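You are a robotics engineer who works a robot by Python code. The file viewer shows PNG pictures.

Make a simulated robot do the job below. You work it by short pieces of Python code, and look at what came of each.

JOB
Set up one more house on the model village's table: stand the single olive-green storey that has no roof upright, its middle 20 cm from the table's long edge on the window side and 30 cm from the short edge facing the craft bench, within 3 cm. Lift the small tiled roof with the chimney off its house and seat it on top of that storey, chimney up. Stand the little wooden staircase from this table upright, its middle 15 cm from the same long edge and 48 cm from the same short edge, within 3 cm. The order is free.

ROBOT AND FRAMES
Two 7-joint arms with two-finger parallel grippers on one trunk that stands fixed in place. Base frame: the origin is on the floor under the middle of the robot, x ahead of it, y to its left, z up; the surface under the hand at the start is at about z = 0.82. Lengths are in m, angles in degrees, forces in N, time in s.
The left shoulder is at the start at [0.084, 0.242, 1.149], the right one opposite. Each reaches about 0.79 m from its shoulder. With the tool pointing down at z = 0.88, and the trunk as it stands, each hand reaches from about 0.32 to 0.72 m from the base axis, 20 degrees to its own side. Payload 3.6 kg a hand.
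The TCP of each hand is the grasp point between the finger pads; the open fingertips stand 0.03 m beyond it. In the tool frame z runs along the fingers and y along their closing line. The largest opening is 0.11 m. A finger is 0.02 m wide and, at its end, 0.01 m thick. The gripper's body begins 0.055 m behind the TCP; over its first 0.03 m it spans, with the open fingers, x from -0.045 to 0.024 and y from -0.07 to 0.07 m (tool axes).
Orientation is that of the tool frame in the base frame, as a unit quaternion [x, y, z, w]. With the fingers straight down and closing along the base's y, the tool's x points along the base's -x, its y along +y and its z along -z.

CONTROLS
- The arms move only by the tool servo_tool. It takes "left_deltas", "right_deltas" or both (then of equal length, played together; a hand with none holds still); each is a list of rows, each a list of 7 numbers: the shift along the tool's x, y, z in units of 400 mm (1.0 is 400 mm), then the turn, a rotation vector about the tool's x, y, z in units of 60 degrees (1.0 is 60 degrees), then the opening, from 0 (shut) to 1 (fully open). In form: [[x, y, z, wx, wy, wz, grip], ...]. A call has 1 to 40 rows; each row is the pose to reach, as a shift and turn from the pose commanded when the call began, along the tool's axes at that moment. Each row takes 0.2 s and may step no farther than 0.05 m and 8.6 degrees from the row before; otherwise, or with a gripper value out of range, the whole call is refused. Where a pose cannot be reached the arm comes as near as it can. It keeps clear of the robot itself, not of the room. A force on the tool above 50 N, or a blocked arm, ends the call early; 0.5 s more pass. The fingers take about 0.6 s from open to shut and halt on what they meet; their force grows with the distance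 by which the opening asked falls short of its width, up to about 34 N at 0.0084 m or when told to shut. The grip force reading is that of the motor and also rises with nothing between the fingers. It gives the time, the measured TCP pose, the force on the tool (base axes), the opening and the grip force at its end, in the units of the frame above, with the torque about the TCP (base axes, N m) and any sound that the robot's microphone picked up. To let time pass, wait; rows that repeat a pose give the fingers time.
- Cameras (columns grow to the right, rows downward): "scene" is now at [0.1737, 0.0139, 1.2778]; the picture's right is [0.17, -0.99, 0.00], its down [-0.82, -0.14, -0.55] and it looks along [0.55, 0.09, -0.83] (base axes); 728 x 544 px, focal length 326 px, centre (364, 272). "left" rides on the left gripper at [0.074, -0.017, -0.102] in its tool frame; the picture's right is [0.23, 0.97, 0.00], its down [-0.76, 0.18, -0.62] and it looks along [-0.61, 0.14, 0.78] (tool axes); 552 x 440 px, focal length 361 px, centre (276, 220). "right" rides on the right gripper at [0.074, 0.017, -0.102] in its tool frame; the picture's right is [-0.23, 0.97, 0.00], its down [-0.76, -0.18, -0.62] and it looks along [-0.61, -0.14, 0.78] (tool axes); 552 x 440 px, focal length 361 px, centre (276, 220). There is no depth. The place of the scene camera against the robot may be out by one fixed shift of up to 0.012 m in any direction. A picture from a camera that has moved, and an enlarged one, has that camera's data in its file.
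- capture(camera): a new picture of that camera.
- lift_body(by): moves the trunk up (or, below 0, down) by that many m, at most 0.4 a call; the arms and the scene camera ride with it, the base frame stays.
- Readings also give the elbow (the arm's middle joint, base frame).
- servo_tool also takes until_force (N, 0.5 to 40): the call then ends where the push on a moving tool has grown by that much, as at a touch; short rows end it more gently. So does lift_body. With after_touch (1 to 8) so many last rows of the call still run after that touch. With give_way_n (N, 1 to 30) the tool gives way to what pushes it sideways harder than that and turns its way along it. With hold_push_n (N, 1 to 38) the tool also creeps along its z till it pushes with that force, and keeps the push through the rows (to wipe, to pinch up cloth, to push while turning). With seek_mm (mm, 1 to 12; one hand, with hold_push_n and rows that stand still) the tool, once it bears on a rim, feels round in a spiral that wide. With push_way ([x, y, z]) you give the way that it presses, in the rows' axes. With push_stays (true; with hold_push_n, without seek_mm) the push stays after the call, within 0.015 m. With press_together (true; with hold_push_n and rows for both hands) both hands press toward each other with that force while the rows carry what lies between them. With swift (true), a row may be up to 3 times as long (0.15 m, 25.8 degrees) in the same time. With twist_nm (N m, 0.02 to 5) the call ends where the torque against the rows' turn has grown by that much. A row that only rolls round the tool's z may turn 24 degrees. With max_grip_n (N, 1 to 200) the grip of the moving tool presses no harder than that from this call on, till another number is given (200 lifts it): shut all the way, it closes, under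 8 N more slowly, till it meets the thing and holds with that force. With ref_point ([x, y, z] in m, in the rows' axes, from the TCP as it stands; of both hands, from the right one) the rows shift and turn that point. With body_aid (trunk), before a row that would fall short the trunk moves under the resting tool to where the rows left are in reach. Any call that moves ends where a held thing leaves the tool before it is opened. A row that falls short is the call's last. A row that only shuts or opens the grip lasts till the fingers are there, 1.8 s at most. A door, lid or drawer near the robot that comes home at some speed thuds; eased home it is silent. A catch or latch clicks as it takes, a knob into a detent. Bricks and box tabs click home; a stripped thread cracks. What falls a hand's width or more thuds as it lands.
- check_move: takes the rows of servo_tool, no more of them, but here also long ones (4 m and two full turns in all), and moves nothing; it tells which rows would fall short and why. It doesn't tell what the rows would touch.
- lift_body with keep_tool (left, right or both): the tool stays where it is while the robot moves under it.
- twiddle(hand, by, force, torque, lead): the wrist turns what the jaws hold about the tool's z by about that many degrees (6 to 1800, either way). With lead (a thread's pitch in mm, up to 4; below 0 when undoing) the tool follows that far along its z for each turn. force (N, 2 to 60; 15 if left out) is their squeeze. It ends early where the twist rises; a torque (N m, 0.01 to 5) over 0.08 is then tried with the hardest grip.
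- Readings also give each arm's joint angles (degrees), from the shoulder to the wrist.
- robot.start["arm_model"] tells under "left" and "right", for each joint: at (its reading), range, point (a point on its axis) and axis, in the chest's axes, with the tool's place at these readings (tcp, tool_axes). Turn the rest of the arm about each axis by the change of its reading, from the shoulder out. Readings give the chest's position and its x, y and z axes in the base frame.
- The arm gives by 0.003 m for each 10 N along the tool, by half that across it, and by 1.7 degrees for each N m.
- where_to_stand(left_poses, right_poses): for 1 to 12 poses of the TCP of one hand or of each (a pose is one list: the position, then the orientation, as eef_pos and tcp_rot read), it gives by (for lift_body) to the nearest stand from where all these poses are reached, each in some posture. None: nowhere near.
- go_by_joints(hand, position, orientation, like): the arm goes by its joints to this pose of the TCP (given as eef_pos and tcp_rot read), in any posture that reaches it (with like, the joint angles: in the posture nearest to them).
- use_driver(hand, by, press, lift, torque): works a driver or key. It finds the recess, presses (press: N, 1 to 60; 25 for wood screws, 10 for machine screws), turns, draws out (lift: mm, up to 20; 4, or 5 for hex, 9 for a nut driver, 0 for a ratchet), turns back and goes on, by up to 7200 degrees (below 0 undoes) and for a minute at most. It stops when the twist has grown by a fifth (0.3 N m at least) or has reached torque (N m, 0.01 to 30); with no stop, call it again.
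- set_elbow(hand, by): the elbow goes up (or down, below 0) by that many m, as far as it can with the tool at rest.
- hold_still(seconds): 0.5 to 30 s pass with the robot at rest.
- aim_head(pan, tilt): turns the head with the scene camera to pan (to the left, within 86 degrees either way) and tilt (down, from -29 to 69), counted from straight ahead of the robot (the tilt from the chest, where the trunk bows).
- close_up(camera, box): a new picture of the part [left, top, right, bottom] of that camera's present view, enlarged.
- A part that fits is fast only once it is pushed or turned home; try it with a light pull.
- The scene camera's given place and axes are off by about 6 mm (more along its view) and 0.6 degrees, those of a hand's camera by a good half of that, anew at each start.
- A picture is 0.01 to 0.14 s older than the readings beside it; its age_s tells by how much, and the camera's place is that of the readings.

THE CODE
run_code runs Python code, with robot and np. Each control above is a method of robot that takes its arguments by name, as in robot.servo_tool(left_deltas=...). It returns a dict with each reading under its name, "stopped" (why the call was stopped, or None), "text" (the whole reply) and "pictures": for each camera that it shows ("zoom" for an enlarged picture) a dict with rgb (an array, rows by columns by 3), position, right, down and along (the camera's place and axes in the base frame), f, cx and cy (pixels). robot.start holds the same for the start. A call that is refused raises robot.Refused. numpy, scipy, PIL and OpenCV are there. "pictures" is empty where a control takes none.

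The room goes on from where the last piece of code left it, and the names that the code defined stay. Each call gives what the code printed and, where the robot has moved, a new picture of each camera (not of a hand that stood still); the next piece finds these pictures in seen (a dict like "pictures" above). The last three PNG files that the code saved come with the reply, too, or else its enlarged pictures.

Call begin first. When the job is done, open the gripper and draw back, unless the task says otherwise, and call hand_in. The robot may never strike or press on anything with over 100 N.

Request:
begin()

```text
The code runs in /workdir/runs/start0.
t: 0.0
left_eef_pos: [0.4642, 0.3322, 1.1713]
left_tcp_rot: [-0.001, 1.0, -0.001, 0.0]
left_contact_force: [-0.5, 0.1, 0.8]
left_wrist_torque: [-0.04, -0.01, 0.01]
left_finger_gap: 0.1104
left_grasp_force: 0.1
left_joint angles: [142.9, 56.4, -108.1, 96.4, 163.9, -133.0, 88.7]
left_elbow: [0.2343, 0.4856, 1.2704]
right_eef_pos: [0.5057, -0.1455, 1.1352]
right_tcp_rot: [0.0, 1.0, 0.001, 0.0]
right_contact_force: [0.7, -0.1, -0.4]
right_wrist_torque: [0.02, -0.01, -0.03]
right_finger_gap: 0.1102
right_grasp_force: 0.1
right_joint angles: [127.9, 31.0, -96.9, 90.1, 154.6, -120.4, 100.3]
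right_elbow: [0.3379, -0.3782, 1.2766]
trunk travel left (down, up): [-0.266, 0.498]
chest position: [0.0659, 0.0003, 1.153]
chest axes: [[0.9836, -0.0002, -0.1806], [0.0002, 1.0, -0.0001], [0.1806, 0.0, 0.9836]]
head pan, tilt: [9.8, 56.4]
at 0 s; pictures: scene, right, left
```

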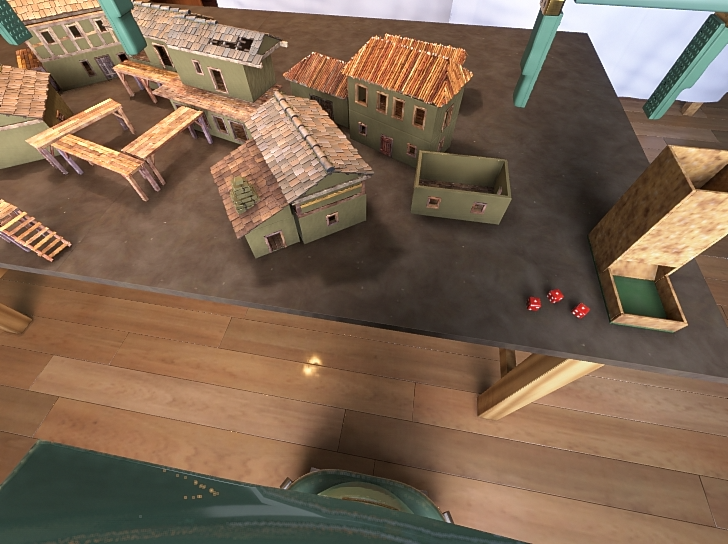

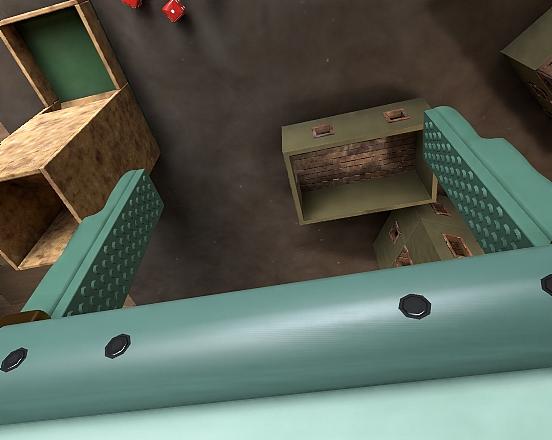

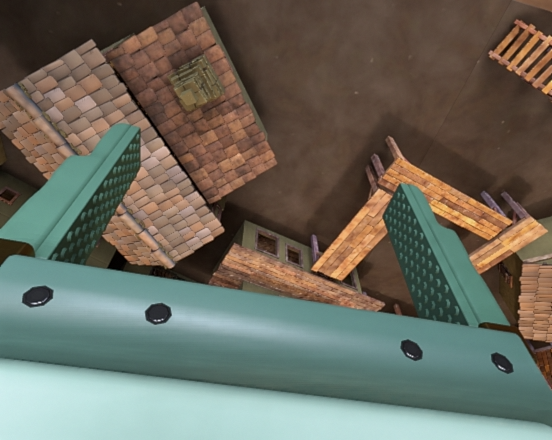

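```python
import numpy as np
from PIL import Image
print(robot.start.keys())
print(robot.start['arm_model'])
def save(p,name):
    Image.fromarray(np.asarray(p['rgb']).astype(np.uint8)).save(name)
P={}
P['s0']=robot.start['pictures']['scene']
P['l0']=robot.start['pictures']['left']
P['r0']=robot.start['pictures']['right']
for n,(pan,tilt) in {'a':(60,25),'b':(0,15),'c':(-60,25)}.items():
    r=robot.aim_head(pan=pan,tilt=tilt)
    p=r['pictures'].get('scene') or robot.capture(camera='scene')['pictures']['scene']
    P[n]=p
    save(p,n+'.png')
    print({k:v for k,v in p.items() if k!='rgb'})
```

```text
dict_keys(['stopped', 'text', 't', 'left_eef_pos', 'left_tcp_rot', 'left_contact_force', 'left_wrist_torque', 'left_finger_gap', 'left_grasp_force', 'left_joint angles', 'left_elbow', 'right_eef_pos', 'right_tcp_rot', 'right_contact_force', 'right_wrist_torque', 'right_finger_gap', 'right_grasp_force', 'right_joint angles', 'right_elbow', 'trunk travel left (down, up)', 'chest position', 'chest axes', 'head pan, tilt', 'pictures', 'arm_model'])
{'left': {'at': [142.88, 56.41, -108.11, 96.41, 163.86, -133.04, 88.73], 'range': [[-66.0, 170.0], [-23.0, 147.0], [-147.0, 147.0], [2.0, 144.0], [-164.0, 164.0], [-164.0, 164.0], [-172.0, 172.0]], 'point': [[0.0193, 0.1736, 0.0002], [0.0193, 0.2416, 0.0002], [0.0505, 0.3196, 0.0415], [0.1445, 0.4862, 0.1509], [0.2196, 0.4518, 0.2012], [0.3535, 0.3313, 0.278], [0.3634, 0.3313, 0.2239]], 'axis': [[0.0, -1.0, -0.0001], [-0.7977, -0.0001, 0.6031], [-0.3336, -0.833, -0.4414], [0.602, 0.1721, -0.7797], [-0.6837, 0.6157, -0.3919], [-0.942, -0.0203, 0.3351], [-0.1812, -0.0001, 0.9835]], 'slides': [False, False, False, False, False, False, False], 'tcp': [0.3879, 0.3313, 0.0911], 'tool_axes': [[-0.9835, -0.0011, -0.1811], [-0.0011, 1.0,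 -0.0001], [0.1812, 0.0001, -0.9835]]}, 'right': {'at': [127.86, 30.96, -96.88, 90.13, 154.58, -120.36, 100.32], 'range': [[-66.0, 170.0], [-23.0, 147.0], [-147.0, 147.0], [2.0, 144.0], [-164.0, 164.0], [-164.0, 164.0], [-172.0, 172.0]], 'point': [[0.0193, -0.1738, 0.0002], [0.0193, -0.2418, 0.0002], [0.0826, -0.29, 0.0495], [0.2443, -0.3775, 0.1709], [0.3079, -0.3139, 0.2063], [0.4009, -0.1469, 0.249], [0.4109, -0.147, 0.1949]], 'axis': [[0.0, -1.0, -0.0001], [0.6142, 0.0001, -0.7891], [0.6767, -0.5145, 0.5267], [-0.5612, 0.1027, 0.8213], [0.4751, 0.8525, 0.218], [0.9284, 0.1556, -0.3374], [0.1815, -0.0007, -0.9834]], 'slides': [False, False, False, False, False, False, False], 'tcp': [0.4354, -0.1471, 0.0622], 'tool_axes': [[-0.9834, -0.0009, -0.1815], [-0.0008, 1.0, -0.0008], [0.1815, -0.0007, -0.9834]]}}
{'position': array([0.1484, 0.094 , 1.3308]), 'right': array([ 8.668e-01, -4.986e-01, -5.000e-04]), 'down': array([-0.2114, -0.3666, -0.906 ]), 'along': array([ 0.4516,  0.7855, -0.4232]), 'f': 326.2, 'cx': 364.0, 'cy': 272.0, 'age_s': 0.028}
{'position': array([2.0500e-01, 3.0000e-04, 1.3501e+00]), 'right': array([ 1.5e-03, -1.0e+00,  1.0e-04]), 'down': array([-2.581e-01, -5.000e-04, -9.661e-01]), 'along': array([ 0.9661,  0.0014, -0.2581]), 'f': 326.2, 'cx': 364.0, 'cy': 272.0, 'age_s': 0.03}
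{'position': array([ 0.1486, -0.0936,  1.3307]), 'right': array([-8.653e-01, -5.012e-01,  5.000e-04]), 'down': array([-0.2131,  0.3669, -0.9055]), 'along': array([ 0.4537, -0.7837, -0.4242]), 'f': 326.2, 'cx': 364.0, 'cy': 272.0, 'age_s': 0.033}
at 5 s; pictures: scene, a.png, b.png, c.png
```

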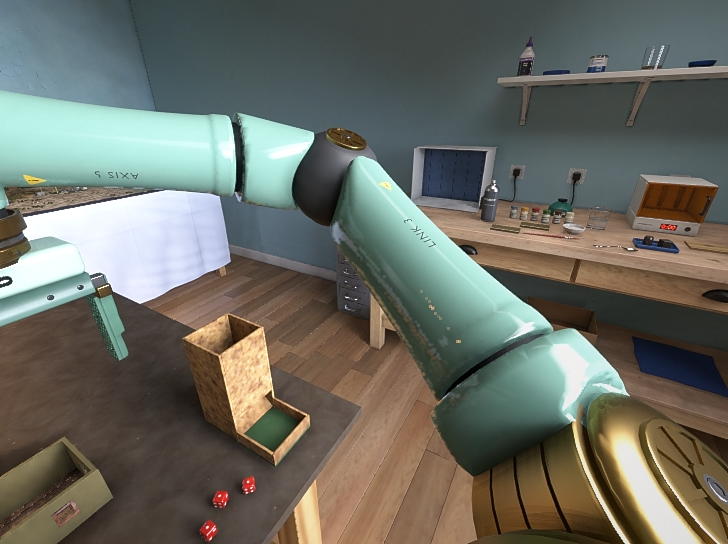

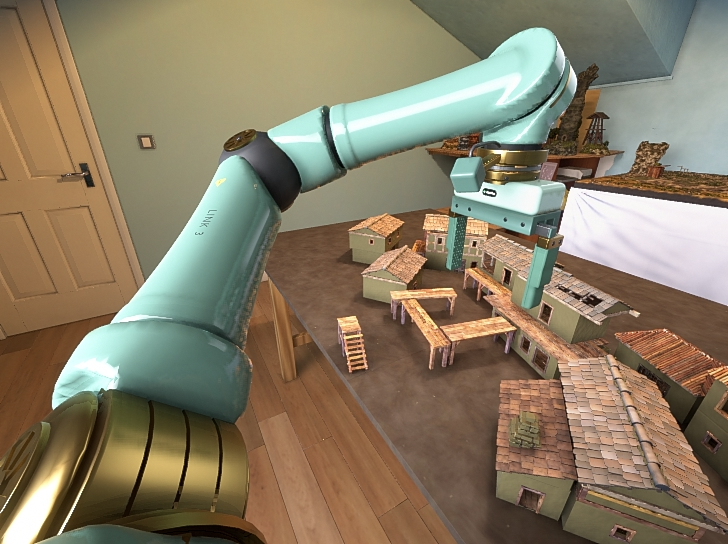

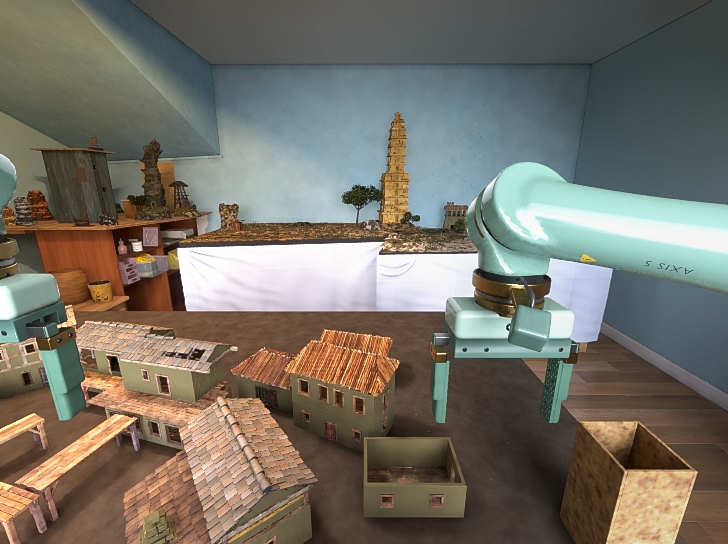

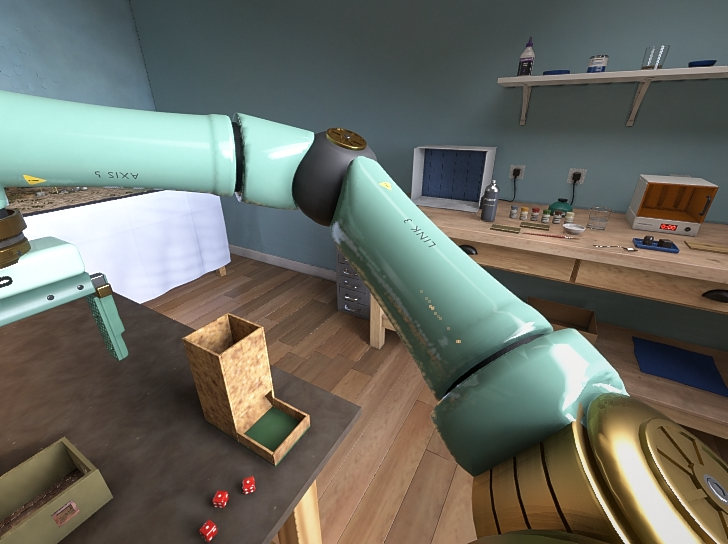

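```python
for n,(pan,tilt) in {'a':(86,0),'c':(-86,0)}.items():
    r=robot.aim_head(pan=pan,tilt=tilt)
    p=r['pictures'].get('scene') or robot.capture(camera='scene')['pictures']['scene']
    P[n+'2']=p
    save(p,n+'.png')
```

```text
at 11 s; pictures: scene, a.png, c.png
```

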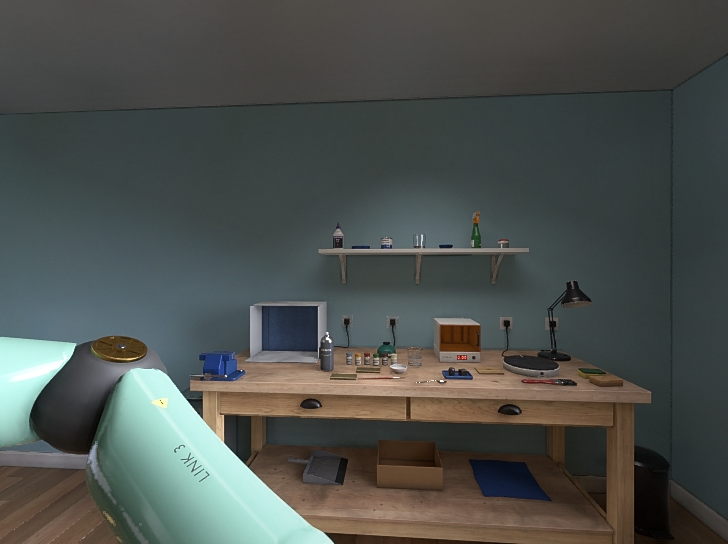

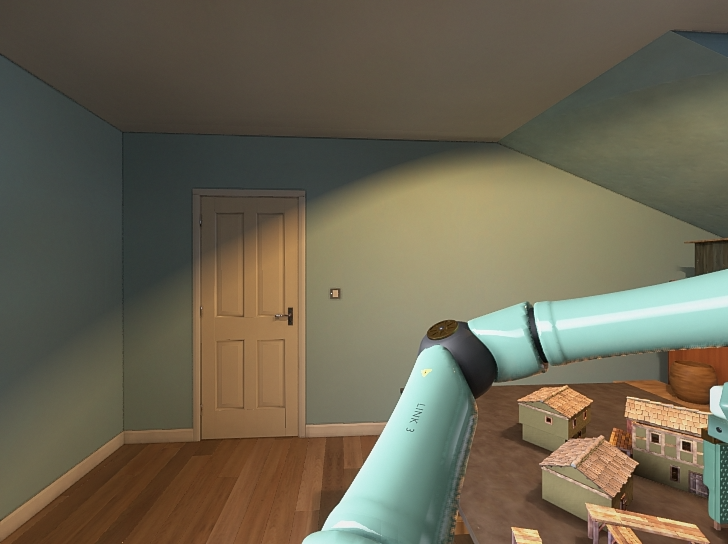

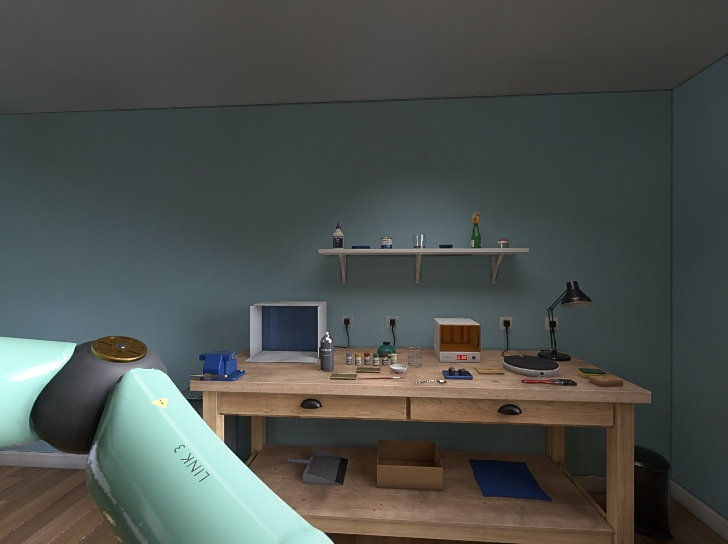

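```python
def head(pan,tilt,name=None):
    r=robot.aim_head(pan=pan,tilt=tilt)
    p=r['pictures'].get('scene') or robot.capture(camera='scene')['pictures']['scene']
    if name:
        P[name]=p; save(p,name+'.png')
    return p
head(25,-20,'up')
head(-20,55,'tr')
head(35,55,'tl')
```

```text
at 16 s; pictures: scene, up.png, tr.png, tl.png
```

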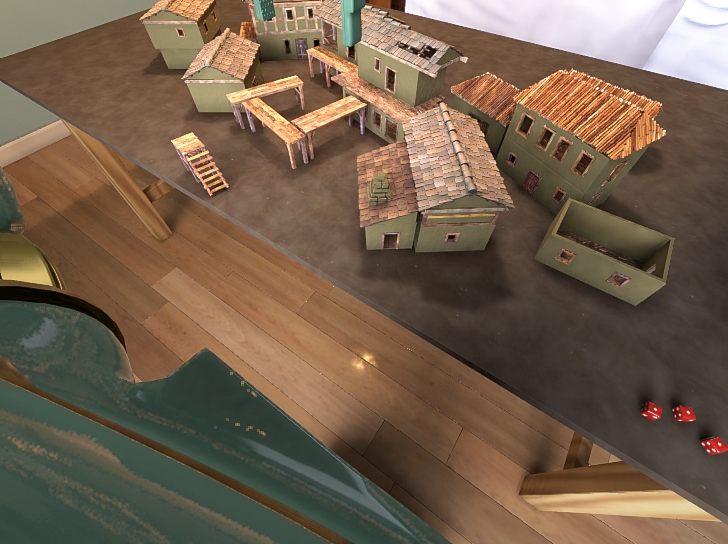

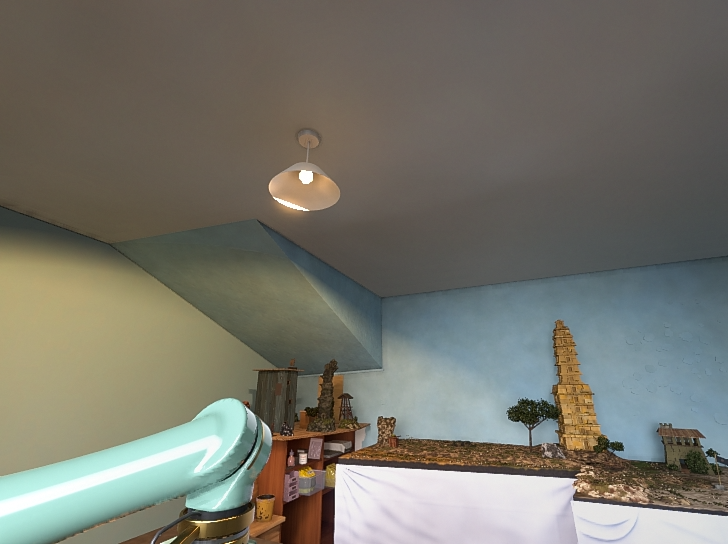

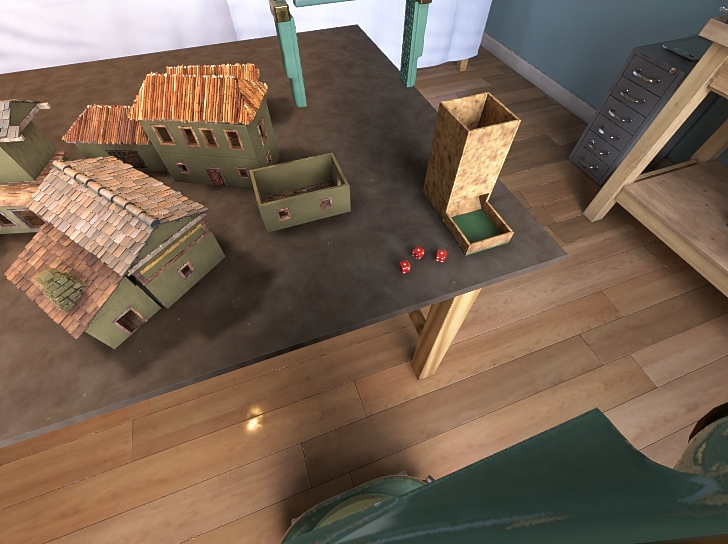

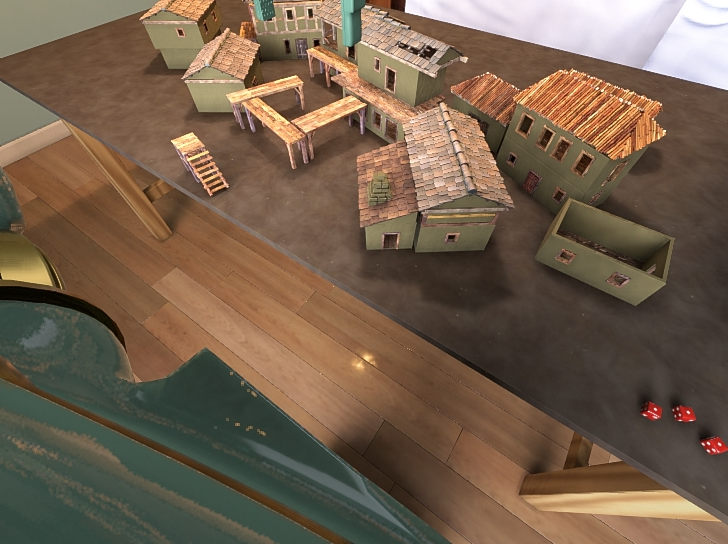

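```python
from scipy.spatial.transform import Rotation as Rot
np.set_printoptions(precision=4,suppress=True)
def ray(p,u,v):
    d=np.array(p['along'])+np.array(p['right'])*(u-p['cx'])/p['f']+np.array(p['down'])*(v-p['cy'])/p['f']
    return np.array(p['position']),d/np.linalg.norm(d)
def onz(p,u,v,z=0.82):
    o,d=ray(p,u,v); return o+d*(z-o[2])/d[2]
def proj(p,X):
    X=np.array(X,float)-np.array(p['position'])
    z=X@np.array(p['along'])
    return np.array([p['cx']+p['f']*(X@np.array(p['right']))/z,p['cy']+p['f']*(X@np.array(p['down']))/z]).T
def tri(obs):
    A=np.zeros((3,3));b=np.zeros(3)
    for p,u,v in obs:
        o,d=ray(p,u,v);M=np.eye(3)-np.outer(d,d);A+=M;b+=M@o
    X=np.linalg.solve(A,b)
    return X,[np.round(proj(p,X)-[u,v],1) for p,u,v in obs]
p=P['tr']
for uv in [(567,253),(357,25),(0,440),(300,342),(0,74)]:
    print('tr',uv,onz(p,*uv))
p=P['s0']
for uv in [(0,264),(727,374),(587,33),(411,212),(499,224)]:
    print('s0',uv,onz(p,*uv))
p=P['tl']
for uv in [(0,80),(727,535),(212,196),(228,187),(367,250),(415,252),(485,251)]:
    print('tl',uv,onz(p,*uv))
def zoom(cam,box,name):
    r=robot.close_up(camera=cam,box=box)
    p=r['pictures']['zoom'];P[name]=p;save(p,name+'.png');return p
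z=zoom('scene',[150,110,270,210],'z1');print({k:v for k,v in z.items() if k!='rgb'}, z['rgb'].shape)
z=zoom('scene',[330,90,540,270],'z2')
z=zoom('scene',[520,180,690,320],'z3')
```

```text
tr (567, 253) [ 0.3892 -0.495   0.82  ]
tr (357, 25) [ 1.5228 -0.4925  0.82  ]
tr (0, 440) [0.3881 0.3828 0.82  ]
tr (300, 342) [ 0.3871 -0.0047  0.82  ]
tr (0, 74) [1.527  0.6381 0.82  ]
s0 (0, 264) [0.3832 0.6831 0.82  ]
s0 (727, 374) [ 0.3916 -0.4623  0.82  ]
s0 (587, 33) [ 1.5276 -0.495   0.82  ]
s0 (411, 212) [0.6252 0.0006 0.82  ]
s0 (499, 224) [ 0.6227 -0.1642  0.82  ]
tl (0, 80) [0.3793 1.5001 0.82  ]
tl (727, 535) [ 0.3648 -0.2977  0.82  ]
tl (212, 196) [0.4037 0.5975 0.82  ]
tl (228, 187) [0.4415 0.5917 0.82  ]
tl (367, 250) [0.4689 0.255  0.82  ]
tl (415, 252) [0.5145 0.1816 0.82  ]
tl (485, 251) [0.5887 0.0793 0.82  ]
{'position': array([0.1619, 0.0473, 1.2798]), 'right': array([ 0.5722, -0.8201, -0.0003]), 'down': array([-0.6717, -0.4685, -0.5739]), 'along': array([ 0.4705,  0.3285, -0.819 ]), 'f': 1774.7, 'cx': 1201.8, 'cy': 881.3, 'age_s': 0.049} (544, 728, 3)
at 16 s; pictures: z1.png, z2.png, z3.png
```

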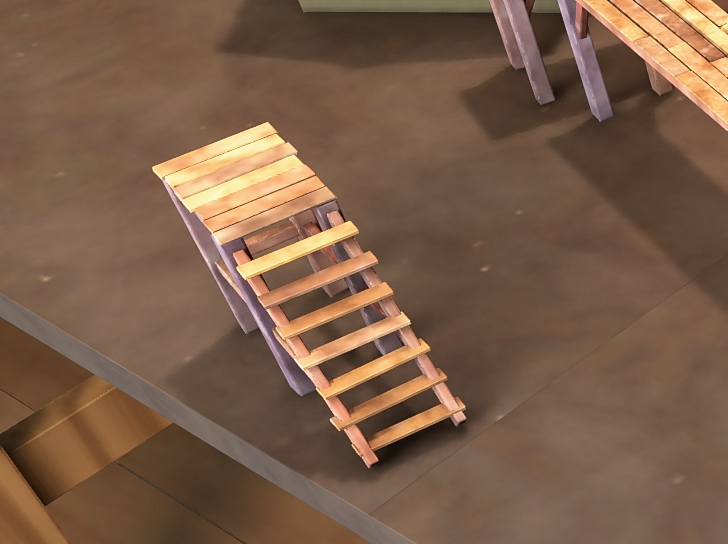

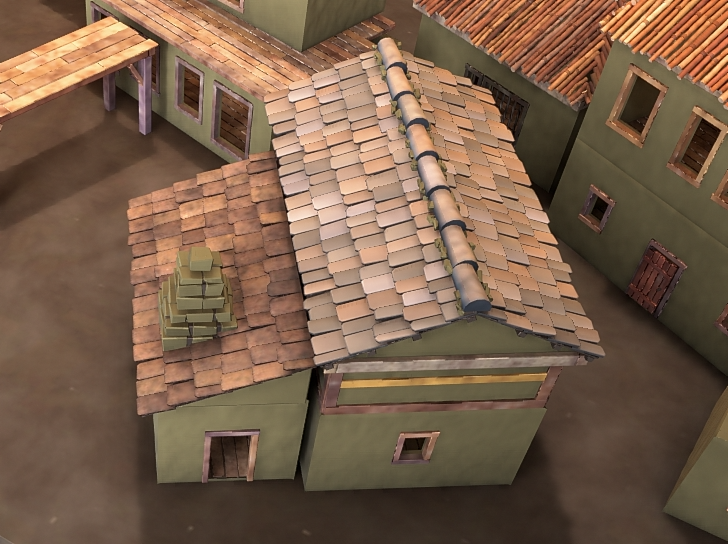

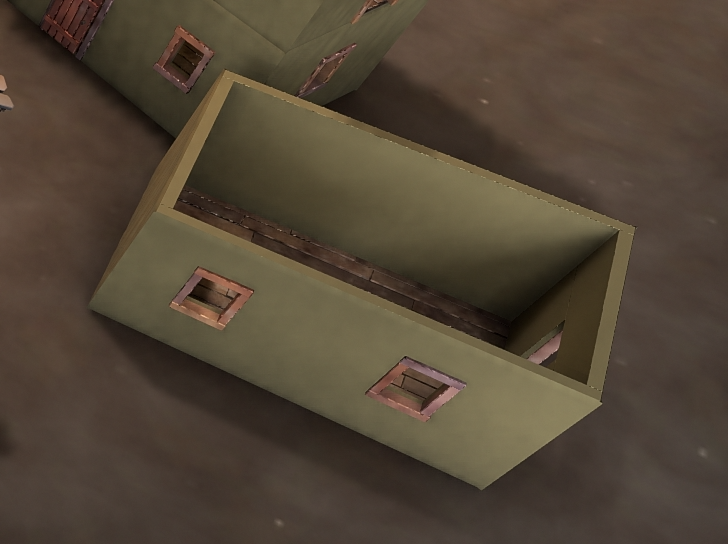

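```python
S=dict(robot.start)
def upd(r):
    for k,v in r.items():
        if k not in('pictures','text'): S[k]=v
    return r
def pose(h):
    return np.array(S[h+'_eef_pos'],float),Rot.from_quat(S[h+'_tcp_rot'])
def Rdown(yaw=0,pitch=0,roll=0):
    # yaw about base z; pitch>0 tips fingers toward the hand's "forward"(-x tool)
    return Rot.from_euler('z',yaw,degrees=True)*Rot.from_quat([0,1,0,0])*Rot.from_euler('y',-pitch,degrees=True)*Rot.from_euler('x',roll,degrees=True)
G={'left':1.0,'right':1.0}
def rows_to(h,pos,R,grip=None,step=0.03,astep=6,n=None):
    p0,R0=pose(h)
    if pos is None: pos=p0
    if R is None: R=R0
    d=R0.inv().apply(np.array(pos,float)-p0); w=(R0.inv()*R).as_rotvec(degrees=True)
    if n is None: n=int(max(1,np.ceil(np.linalg.norm(d)/step),np.ceil(np.linalg.norm(w)/astep)))
    g=G[h] if grip is None else grip
    return [list(map(float,np.r_[d*(i/n)/0.4,w*(i/n)/60,g])) for i in range(1,n+1)]
def show(h):
    p,R=pose(h)
    print(h,'pos',p,'z',R.apply([0,0,1]),'y',R.apply([0,1,0]),'F',S[h+'_contact_force'],'T',S[h+'_wrist_torque'],'gap',S[h+'_finger_gap'],'gf',S[h+'_grasp_force'],'q',S[h+'_joint angles'],'elbow',S[h+'_elbow'],'stopped',S['stopped'])
def move(h,pos=None,R=None,grip=None,step=0.03,astep=6,n=None,quiet=False,**kw):
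    rows=rows_to(h,pos,R,grip,step,astep,n)
    assert len(rows)<=40,len(rows)
    r=upd(robot.servo_tool(**{h+'_deltas':rows},**kw))
    if grip is not None: G[h]=grip
    if not quiet: show(h)
    for l in r['text'].split('\n'):
        if 'sound' in l.lower() or 'heard' in l.lower() or 'short' in l.lower(): print('  !!',l)
    return r
def check(h,pos,R):
    r=robot.check_move(**{h+'_deltas':rows_to(h,pos,R)}); print(r['text'])
def cap(cam,name,sv=True):
    r=upd(robot.capture(camera=cam)); p=r['pictures'][cam]; P[name]=p
    if sv: save(p,name+'.png')
    return p
print(Rdown(0,20).apply([0,0,1]))
# storey
z3=P['z3'];r0=P['r0'];s0=P['s0'];tr=P['tr'];l0=P['l0'];z2=P['z2']
print('near-left top',tri([(z3,160,207),(r0,437,124),(s0,414,185),(tr,260,204)]))
print('near-right top',tri([(z3,602,403),(r0,282,152),(s0,511,198),(tr,349,186)]))
print('far-right top',tri([(z3,635,226),(r0,300,225),(s0,507,160),(tr,333,153)]))
print('near-right bot',tri([(z3,482,489),(r0,281,127),(s0,499,224),(tr,351,211)]))
print('near-left bot',tri([(z3,90,308),(r0,425,98),(s0,411,212),(tr,267,232)]))
print('chimney top',tri([(z2,201,257),(l0,197,77)]))
print('roof c1',tri([(z2,138,414),(l0,197,1),(tr,78,338),(s0,238,239)]))
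print('roof c2',tri([(z2,128,203),(l0,277,164),(tr,4,274),(s0,210,168)]))
print('tower',tri([(tr,521,120),(r0,19,268)]), tri([(tr,468,130),(r0,42,170),(s0,693,190)]))
for uv in [(405,267),(418,254),(441,257),(466,255),(513,243),(423,192),(444,222)]: print(uv,onz(tr,*uv))
```

```text
[ 0.342   0.     -0.9397]
near-left top (array([ 0.6255, -0.0009,  0.8846]), [array([2.3, 1.1]), array([3.7, 2.4]), array([2.3, 1. ]), array([-0.8,  1.5])])
near-right top (array([ 0.6184, -0.1633,  0.8866]), [array([1.9, 2.4]), array([4.2, 1.3]), array([1.1, 1.2]), array([ 0.7, -0.3])])
far-right top (array([ 0.7273, -0.1649,  0.8824]), [array([1.6, 4.5]), array([2.8, 1.3]), array([0.8, 0.5]), array([0.2, 0. ])])
near-right bot (array([ 0.6183, -0.1642,  0.8226]), [array([5.9, 2.5]), array([3.3, 1.2]), array([0.6, 0.8]), array([0.4, 0.4])])
near-left bot (array([0.6169, 0.001 , 0.8265]), [array([ 1.2, -3.4]), array([-0.2, -0.2]), array([-0.2,  0.7]), array([ 0.2, -0. ])])
chimney top (array([0.5068, 0.2648, 0.9528]), [array([-14.2,   6.2]), array([-6.8,  5.8])])
roof c1 (array([0.4535, 0.2562, 0.8929]), [array([3.1, 0.8]), array([ 0.8, -0.4]), array([-1.3,  1.1]), array([ 0.4, -0.5])])
roof c2 (array([0.5974, 0.3657, 0.8953]), [array([ 2.8, -2.1]), array([ 1.6, -1.5]), array([-0.2,  0.3]), array([ 0.5, -0.1])])
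tower (array([ 0.7422, -0.6262,  0.8466]), [array([-3.5,  2.3]), array([-6.1,  2.4])]) (array([ 0.5228, -0.3143,  1.0182]), [array([ 1.7, -0. ]), array([ 8. , -1.7]), array([ 3.7, -1.5])])
(405, 267) [ 0.4602 -0.2091  0.82  ]
(418, 254) [ 0.4785 -0.2427  0.82  ]
(441, 257) [ 0.4584 -0.2782  0.82  ]
(466, 255) [ 0.4471 -0.3223  0.82  ]
(513, 243) [ 0.4422 -0.4177  0.82  ]
(423, 192) [ 0.6235 -0.3231  0.82  ]
(444, 222) [ 0.5325 -0.3236  0.82  ]
at 16 s; pictures: none, as the robot has not moved
```

```python
def mount(h,p,pos,R):
    C=np.array([p['right'],p['down'],p['along']]).T
    return R.inv().apply(np.array(p['position'])-pos), R.inv().as_matrix()@C
M={}
M['left']=mount('left',P['l0'],np.array(robot.start['left_eef_pos']),Rot.from_quat(robot.start['left_tcp_rot']))
M['right']=mount('right',P['r0'],np.array(robot.start['right_eef_pos']),Rot.from_quat(robot.start['right_tcp_rot']))
print(M)
def lookpose(h,T,R,dist,px=(276,125)):
    t,C=M[h]
    d=C@np.array([(px[0]-276)/361,(px[1]-220)/361,1]);d/=np.linalg.norm(d)
    return np.array(T)-R.apply(t+d*dist)
T=[0.55,0.28,0.9]
views=[(37,0,0.32),(0,10,0.33),(-53,0,0.32),(-53,25,0.36),(37,25,0.36)]
for y,pt,d in views:
    R=Rdown(y,pt);p=lookpose('left',T,R,d);print(y,pt,p);check('left',p,R)
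```

```text
{'left': (array([ 0.074 , -0.0179, -0.1007]), array([[ 0.2252, -0.7615, -0.6079],
       [ 0.9743,  0.1751,  0.1416],
       [-0.0013, -0.6243,  0.7813]])), 'right': (array([ 0.0727,  0.0147, -0.1021]), array([[-0.2277, -0.7604, -0.6082],
       [ 0.9737, -0.1761, -0.1445],
       [ 0.0027, -0.6252,  0.7806]]))}
37 0 [0.5155 0.2393 1.092 ]
every row is in reach
0 10 [0.4599 0.2674 1.0883]
every row is in reach
-53 0 [0.5093 0.3145 1.092 ]
every row is in reach
-53 25 [0.4426 0.397  1.0785]
every row is in reach
37 25 [0.433  0.1726 1.0785]
every row is in reach
at 16 s; pictures: scene
```

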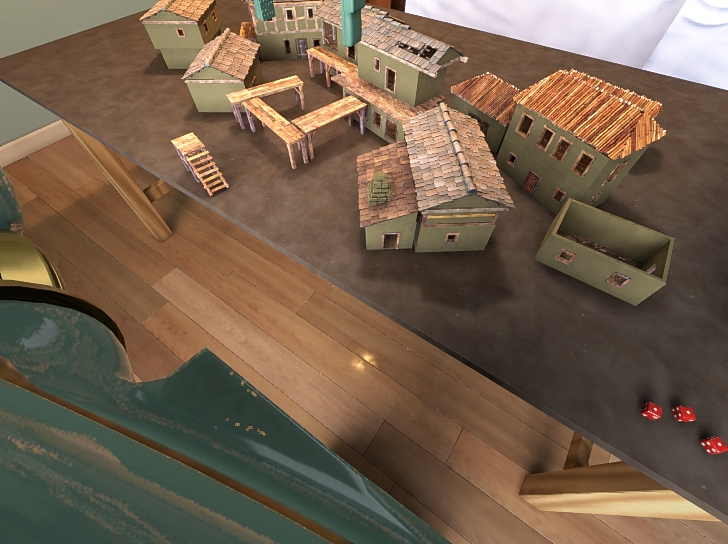

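```python
V={'left':[],'right':[]}
def view(h,name,sv=True):
    p=cap(h,name,sv); p['tcp']=pose(h); V[h].append(name); return p
for i,(y,pt,d) in enumerate([views[1],views[0],views[4]]):
    R=Rdown(y,pt);p=lookpose('left',T,R,d);move('left',p,R);view('left','L%d'%i)
```

```text
left pos [0.4597 0.2659 1.0879] z [ 0.1714  0.0022 -0.9852] y [-0.0022  1.      0.0018] F [-0.2, -0.2, 0.5] T [-0.02, 0.01, -0.01] gap 0.1104 gf 0.0 q [130.4, 58.3, -101.9, 116.6, 137.2, -109.9, 92.9] elbow [0.2512, 0.4916, 1.2398] stopped None
left pos [0.5152 0.2401 1.0915] z [ 0.0032  0.0032 -1.    ] y [-0.598   0.8015  0.0006] F [1.1, -0.2, 0.6] T [0.0, -0.02, 0.0] gap 0.1104 gf 0.2 q [132.6, 42.9, -111.1, 94.9, 148.1, -109.4, 119.6] elbow [0.2967, 0.435, 1.2715] stopped None
left pos [0.4332 0.1736 1.0796] z [ 0.3374  0.253  -0.9067] y [-0.6019  0.7986 -0.0012] F [0.0, 0.5, 0.4] T [-0.03, 0.0, 0.01] gap 0.1104 gf 0.2 q [143.3, 33.7, -115.0, 126.1, 129.3, -101.7, 152.8] elbow [0.2957, 0.3935, 1.3271] stopped None
at 21 s; pictures: scene, left, L0.png, L1.png, L2.png
```

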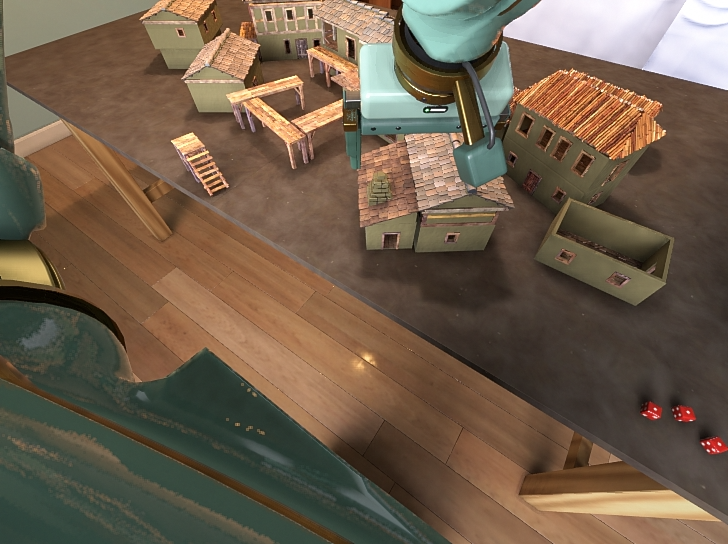

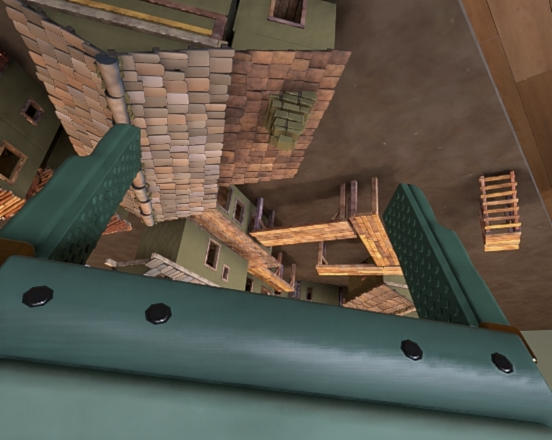

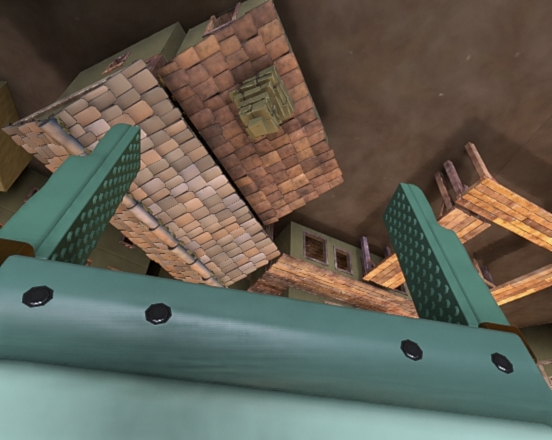

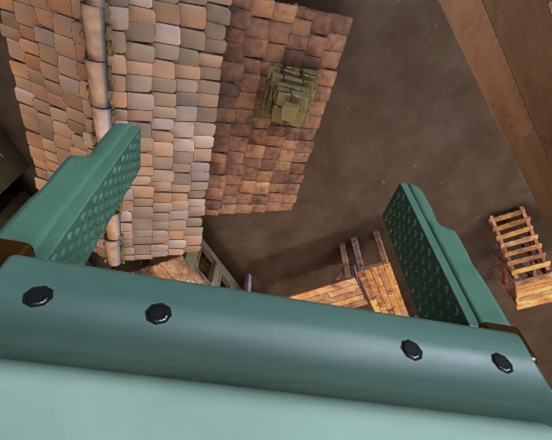

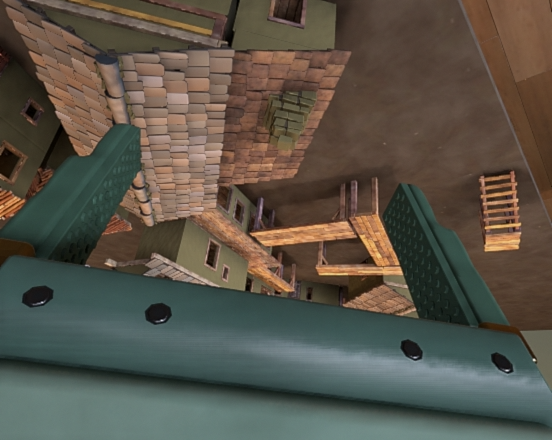

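```python
move('left',[0.44,0.17,1.05],Rdown(37,35))
view('left','L3')
zoom('left',[140,0,400,208],'zL3')
```

```text
left pos [0.4392 0.1678 1.0485] z [ 0.4543  0.3385 -0.824 ] y [-0.6039  0.797  -0.0055] F [0.0, -0.6, 0.8] T [0.01, 0.01, -0.02] gap 0.1104 gf 0.0 q [141.7, 27.5, -119.8, 130.2, 118.1, -101.5, 163.9] elbow [0.312, 0.3624, 1.3279] stopped None
at 22 s; pictures: scene, left, L3.png, zL3.png
```

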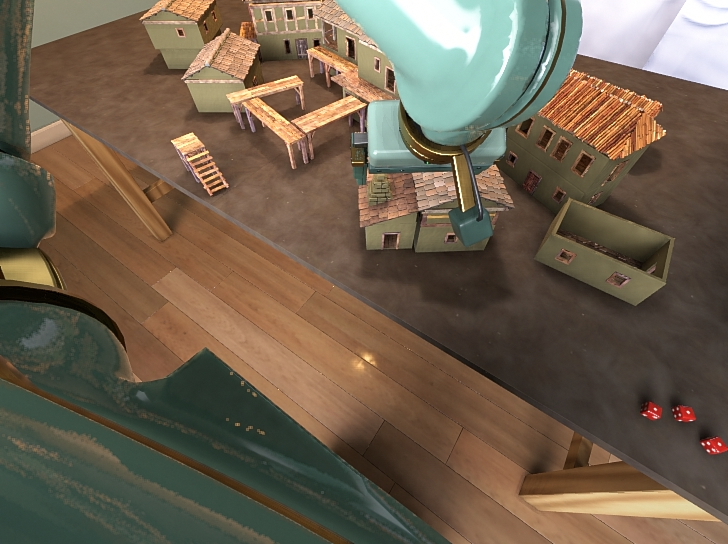

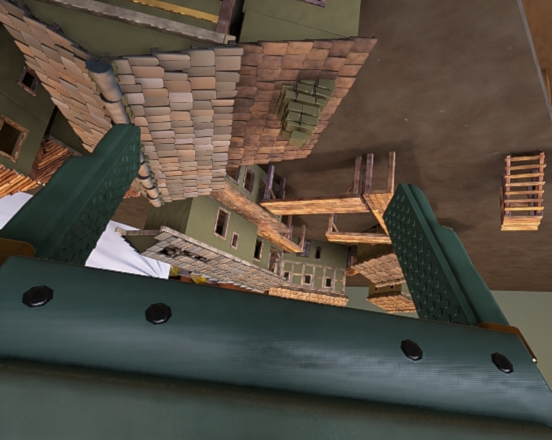

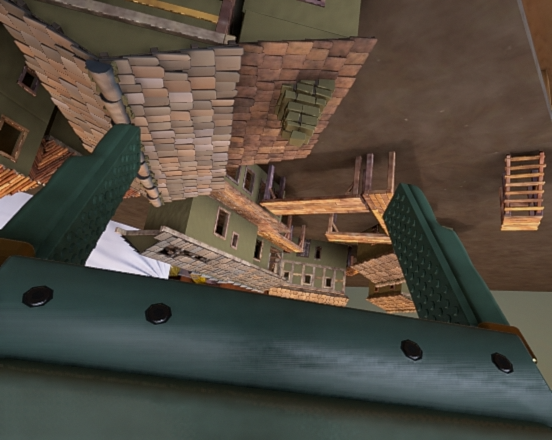

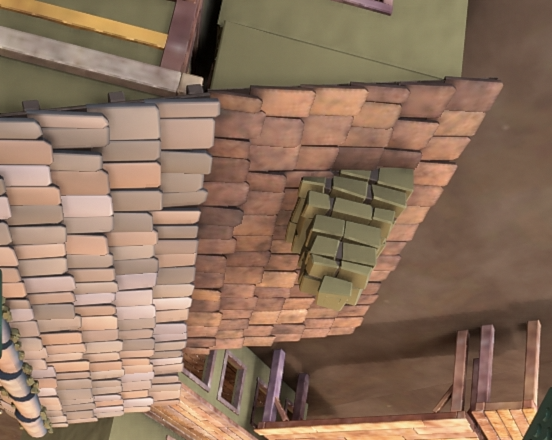

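```python
zoom('left',[195,0,287,73],'zL3b')
move('left',[0.46,0.25,1.10],Rdown(10,10))
R=Rdown(-53,25);p=lookpose('left',T,R,0.33);print(p)
move('left',p,R);view('left','L4')
zoom('left',[140,20,400,228],'zL4')
```

```text
left pos [0.461  0.2507 1.1032] z [ 0.1771  0.0332 -0.9836] y [-0.1704  0.9854  0.0026] F [-0.6, -0.5, 0.2] T [-0.03, -0.04, 0.02] gap 0.1104 gf 0.1 q [138.1, 53.6, -108.8, 115.5, 139.2, -107.1, 102.5] elbow [0.2532, 0.4769, 1.2669] stopped None
[0.4582 0.3808 1.0586]
left pos [0.4565 0.3812 1.0587] z [ 0.2519 -0.3322 -0.9089] y [ 0.7962  0.605  -0.0005] F [0.1, -0.1, 0.5] T [0.01, 0.0, 0.0] gap 0.1104 gf 0.1 q [118.7, 83.4, -94.3, 110.1, 136.3, -95.8, 3.7] elbow [0.1455, 0.549, 1.1659] stopped None
at 27 s; pictures: scene, left, zL3b.png, L4.png, zL4.png
```

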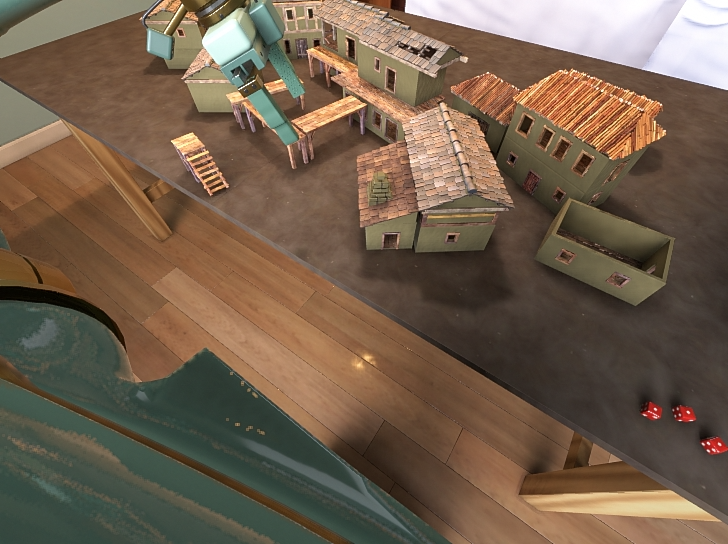

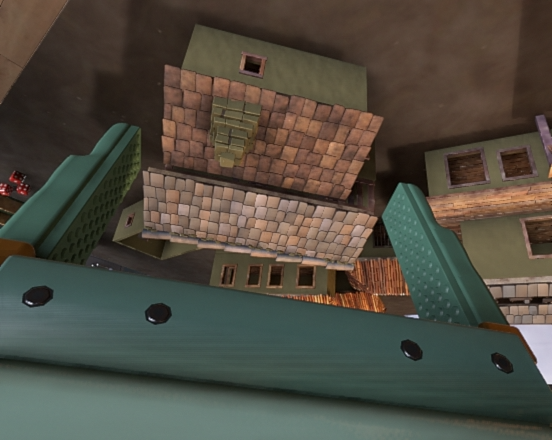

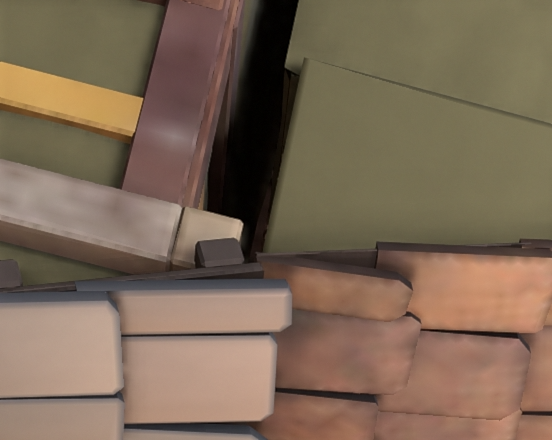

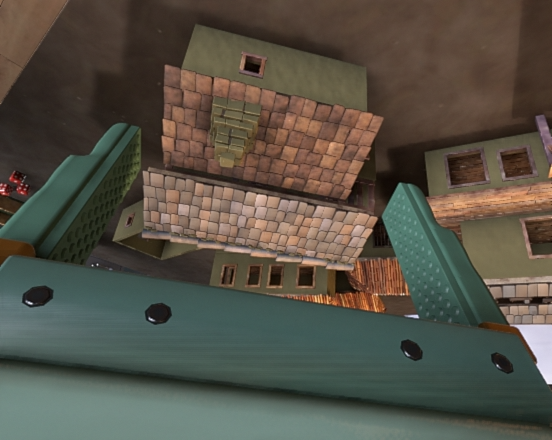

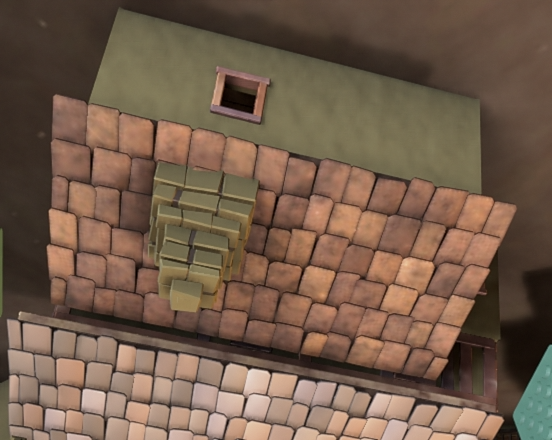

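```python
import cv2
from scipy.optimize import least_squares
def handmask(h):
    m=np.full((440,552),255,np.uint8)
    if h=='left':
        poly=np.array([[0,190],[60,150],[105,118],[146,118],[146,180],[95,258],[390,305],[378,200],[398,178],[425,180],[520,320],[552,340],[552,440],[0,440]])
    else:
        poly=np.array([[0,300],[70,220],[125,164],[150,164],[170,205],[135,298],[470,245],[418,160],[420,102],[460,100],[552,165],[552,440],[0,440]])
    cv2.fillPoly(m,[poly.astype(np.int32)],0);return m
sift=cv2.SIFT_create(contrastThreshold=0.02)
def feats(h,n):
    g=cv2.cvtColor(np.asarray(P[n]['rgb']).astype(np.uint8),cv2.COLOR_RGB2GRAY)
    g=cv2.resize(g,None,fx=2,fy=2,interpolation=cv2.INTER_CUBIC)
    k,d=sift.detectAndCompute(g,cv2.resize(handmask(h),None,fx=2,fy=2,interpolation=cv2.INTER_NEAREST))
    return (np.array([x.pt for x in k])+0.5)/2,d
def camcorr(p,x):
    C=np.array([p['right'],p['down'],p['along']]).T
    q=dict(p);C2=C@Rot.from_rotvec(x[3:6]).as_matrix()
    q['position']=np.array(p['position'])+C@x[:3];q['right'],q['down'],q['along']=C2.T
    return q
def rays(p,uv):
    C=np.array([p['right'],p['down'],p['along']]).T
    d=np.c_[(uv[:,0]-p['cx'])/p['f'],(uv[:,1]-p['cy'])/p['f'],np.ones(len(uv))]@C.T
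    return np.array(p['position']),d/np.linalg.norm(d,axis=1)[:,None]
def pairres(p,q,a,b):
    o1,d1=rays(p,a);o2,d2=rays(q,b);n=np.cross(d1,d2);nn=np.linalg.norm(n,axis=1)
    dist=(n@(o2-o1))/nn
    t1=np.einsum('ij,ij->i',np.cross(o2-o1,d2),n)/nn**2;t2=np.einsum('ij,ij->i',np.cross(o2-o1,d1),n)/nn**2
    return dist/np.sqrt(t1**2+t2**2)*361,t1,t2,o1+d1*t1[:,None]
def calib(h,names):
    F={n:feats(h,n) for n in names};ms=[]
    for i,a in enumerate(names):
        for b in names[i+1:]:
            m=cv2.BFMatcher().knnMatch(F[a][1],F[b][1],k=2)
            m=[x[0] for x in m if x[0].distance<0.72*x[1].distance]
            if len(m)<6: continue
            A=F[a][0][[x.queryIdx for x in m]];B=F[b][0][[x.trainIdx for x in m]]
            r,t1,t2,X=pairres(P[a],P[b],A,B)
            ok=(abs(r)<6)&(t1>0.1)&(t2>0.1)&(t1<1.5)
            if ok.sum()>5: ms.append((a,b,A[ok],B[ok]))
    print([(a,b,len(A)) for a,b,A,B in ms])
    n=len(names)
    def cam(x,nm):
        i=names.index(nm);return camcorr(P[nm],x[:6]+x[6+6*i:12+6*i])
    def f(x):
        r=np.concatenate([pairres(cam(x,a),cam(x,b),A,B)[0] for a,b,A,B in ms])
        r=np.sign(r)*np.sqrt(2*np.log1p((r/0.4)**2))*0.5
        return np.r_[r,x[:3]/0.003,x[3:6]/0.005,(x[6:].reshape(-1,6)/np.r_[[0.0005]*3,[0.0015]*3]).ravel()]
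    s=least_squares(f,np.zeros(6+6*n),x_scale=0.002);x=s.x
    r0=np.concatenate([pairres(P[a],P[b],A,B)[0] for a,b,A,B in ms]);r=np.concatenate([pairres(cam(x,a),cam(x,b),A,B)[0] for a,b,A,B in ms])
    print('med',np.median(abs(r0)),np.median(abs(r)),'mount',x[:6]);print(x[6:].reshape(-1,6))
    return x[:6],{nm:x[:6]+x[6+6*i:12+6*i] for i,nm in enumerate(names)},ms
XL,CL,ms=calib('left',['l0','L0','L1','L2','L3','L4'])
```

```text
[('l0', 'L0', 327), ('l0', 'L1', 166), ('l0', 'L2', 29), ('l0', 'L3', 11), ('l0', 'L4', 90), ('L0', 'L1', 186), ('L0', 'L2', 67), ('L0', 'L3', 25), ('L0', 'L4', 47), ('L1', 'L2', 106), ('L1', 'L3', 36), ('L1', 'L4', 14), ('L2', 'L3', 412), ('L2', 'L4', 12)]
med 0.9657531184529993 0.13356789752825002 mount [ 0.0028 -0.0028 -0.0047  0.0029 -0.0034 -0.0074]
[[-0.0003  0.0002  0.0002 -0.0004 -0.0006 -0.0006]
 [-0.0001 -0.0004  0.0001  0.0017 -0.0001 -0.    ]
 [ 0.0004  0.0007 -0.0006 -0.0018  0.0006  0.0003]
 [-0.0003 -0.0003 -0.0004  0.001  -0.0006  0.0002]
 [ 0.0002 -0.0001  0.0005 -0.0003 -0.0004 -0.0001]
 [ 0.0001 -0.0002  0.0001  0.      0.0008 -0.0004]]
at 27 s; pictures: none, as the robot has not moved
```

```python
Q={n:camcorr(P[n],CL[n]) for n in CL}
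Q['zL3']=camcorr(P['zL3'],CL['L3']);Q['zL3b']=camcorr(P['zL3b'],CL['L3']);Q['zL4']=camcorr(P['zL4'],CL['L4'])
ang=np.radians(37.3);a_=np.array([np.cos(ang),np.sin(ang),0]);b_=np.array([-np.sin(ang),np.cos(ang),0])
def ab(X): return np.array([X@a_,X@b_,X[2]])
def T3(name,*obs):
    X,e=tri([(Q[n],u,v) for n,u,v in obs]);print(name,X,'ab',ab(X),'err',[list(x) for x in e]);return X
c1=T3('c1 low near',('zL3',503,81),('zL4',54,95),('L1',353,17),('L2',351,52))
c2=T3('c2 low far',('zL4',517,205),('L1',294,209),('L0',343,181),('L2',297,179))
c3=T3('c3 high far',('zL4',441,381),('L0',265,226),('l0',209,205))
c4=T3('c4 high near',('zL3b',257,258),('zL4',52,312),('L0',157,72))
e1=T3('eave near',('zL3b',290,288),('zL4',8,320),('L0',143,60))
e2=T3('eave far',('zL4',503,417),('L0',280,254),('L2',217,207),('L1',201,252))
ct=T3('chim top',('zL3',335,295),('zL4',185,298),('L1',291,116),('L0',261,126))
w1=T3('annex bottom low near',('zL4',119,8),('L2',337,2))
# dense-ish cloud from matches
pts=[]
for a,b,A,B in ms:
    r,t1,t2,X=pairres(Q[a],Q[b],A,B);pts.append(X[abs(r)<0.4])
pts=np.vstack(pts);AB=np.c_[pts@a_,pts@b_,pts[:,2]]
import importlib
try:
    import matplotlib;matplotlib.use('Agg');import matplotlib.pyplot as plt
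    m=(AB[:,0]>0.48)&(AB[:,0]<0.74)&(AB[:,1]>-0.3)&(AB[:,1]<0)
    plt.figure(figsize=(12,7));plt.scatter(AB[m,1],AB[m,2],c=AB[m,0],s=5);plt.axis('equal');plt.grid();plt.savefig('cloud.png')
except Exception as e: print(e)
# finger check
p=Q['L1'];pos,R=P['L1']['tcp']
for y in(-0.055,0.055):
    for x in (-0.01,0.01): print(x,y,proj(p,pos+R.apply([x,y,0.03])),proj(P['L1'],pos+R.apply([x,y,0.03])))
```

```text
c1 low near [0.45   0.2527 0.8911] ab [ 0.511  -0.0717  0.8911] err [[np.float64(0.0), np.float64(1.2)], [np.float64(-0.1), np.float64(0.3)], [np.float64(-0.2), np.float64(0.6)], [np.float64(0.3), np.float64(-0.9)]]
c2 low far [0.5932 0.3646 0.8933] ab [ 0.6928 -0.0694  0.8933] err [[np.float64(-3.6), np.float64(-0.1)], [np.float64(0.2), np.float64(0.8)], [np.float64(2.4), np.float64(-0.3)], [np.float64(-1.7), np.float64(-0.6)]]
c3 high far [0.6555 0.294  0.9205] ab [ 0.6996 -0.1634  0.9205] err [[np.float64(-1.1), np.float64(-0.9)], [np.float64(-0.4), np.float64(0.2)], [np.float64(0.7), np.float64(0.3)]]
c4 high near [0.5056 0.1816 0.9248] ab [ 0.5122 -0.1619  0.9248] err [[np.float64(-4.6), np.float64(16.7)], [np.float64(-0.6), np.float64(-4.7)], [np.float64(-1.6), np.float64(0.2)]]
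eave near [0.4909 0.1768 0.9387] ab [ 0.4977 -0.1568  0.9387] err [[np.float64(2.0), np.float64(4.0)], [np.float64(1.0), np.float64(-0.5)], [np.float64(-0.9), np.float64(-0.6)]]
eave far [0.6752 0.3176 0.9371] ab [ 0.7295 -0.1565  0.9371] err [[np.float64(0.8), np.float64(-2.2)], [np.float64(0.9), np.float64(-1.2)], [np.float64(-1.3), np.float64(3.0)], [np.float64(-0.6), np.float64(-2.2)]]
chim top [0.519  0.2637 0.9441] ab [ 0.5726 -0.1047  0.9441] err [[np.float64(1.3), np.float64(2.2)], [np.float64(1.8), np.float64(-1.9)], [np.float64(0.1), np.float64(-2.2)], [np.float64(-0.8), np.float64(1.5)]]
annex bottom low near [0.4639 0.2496 0.8195] ab [ 0.5202 -0.0825  0.8195] err [[np.float64(-0.7), np.float64(-1.1)], [np.float64(-0.5), np.float64(0.4)]]
No module named 'matplotlib'
-0.01 -0.055 [140.4268 168.8367] [141.9145 162.3011]
0.01 -0.055 [140.6134 125.8258] [142.0411 116.9326]
-0.01 0.055 [380.3144 216.8057] [389.6761 210.7916]
0.01 0.055 [398.9289 181.642 ] [409.4935 173.9111]
at 27 s; pictures: none, as the robot has not moved
```

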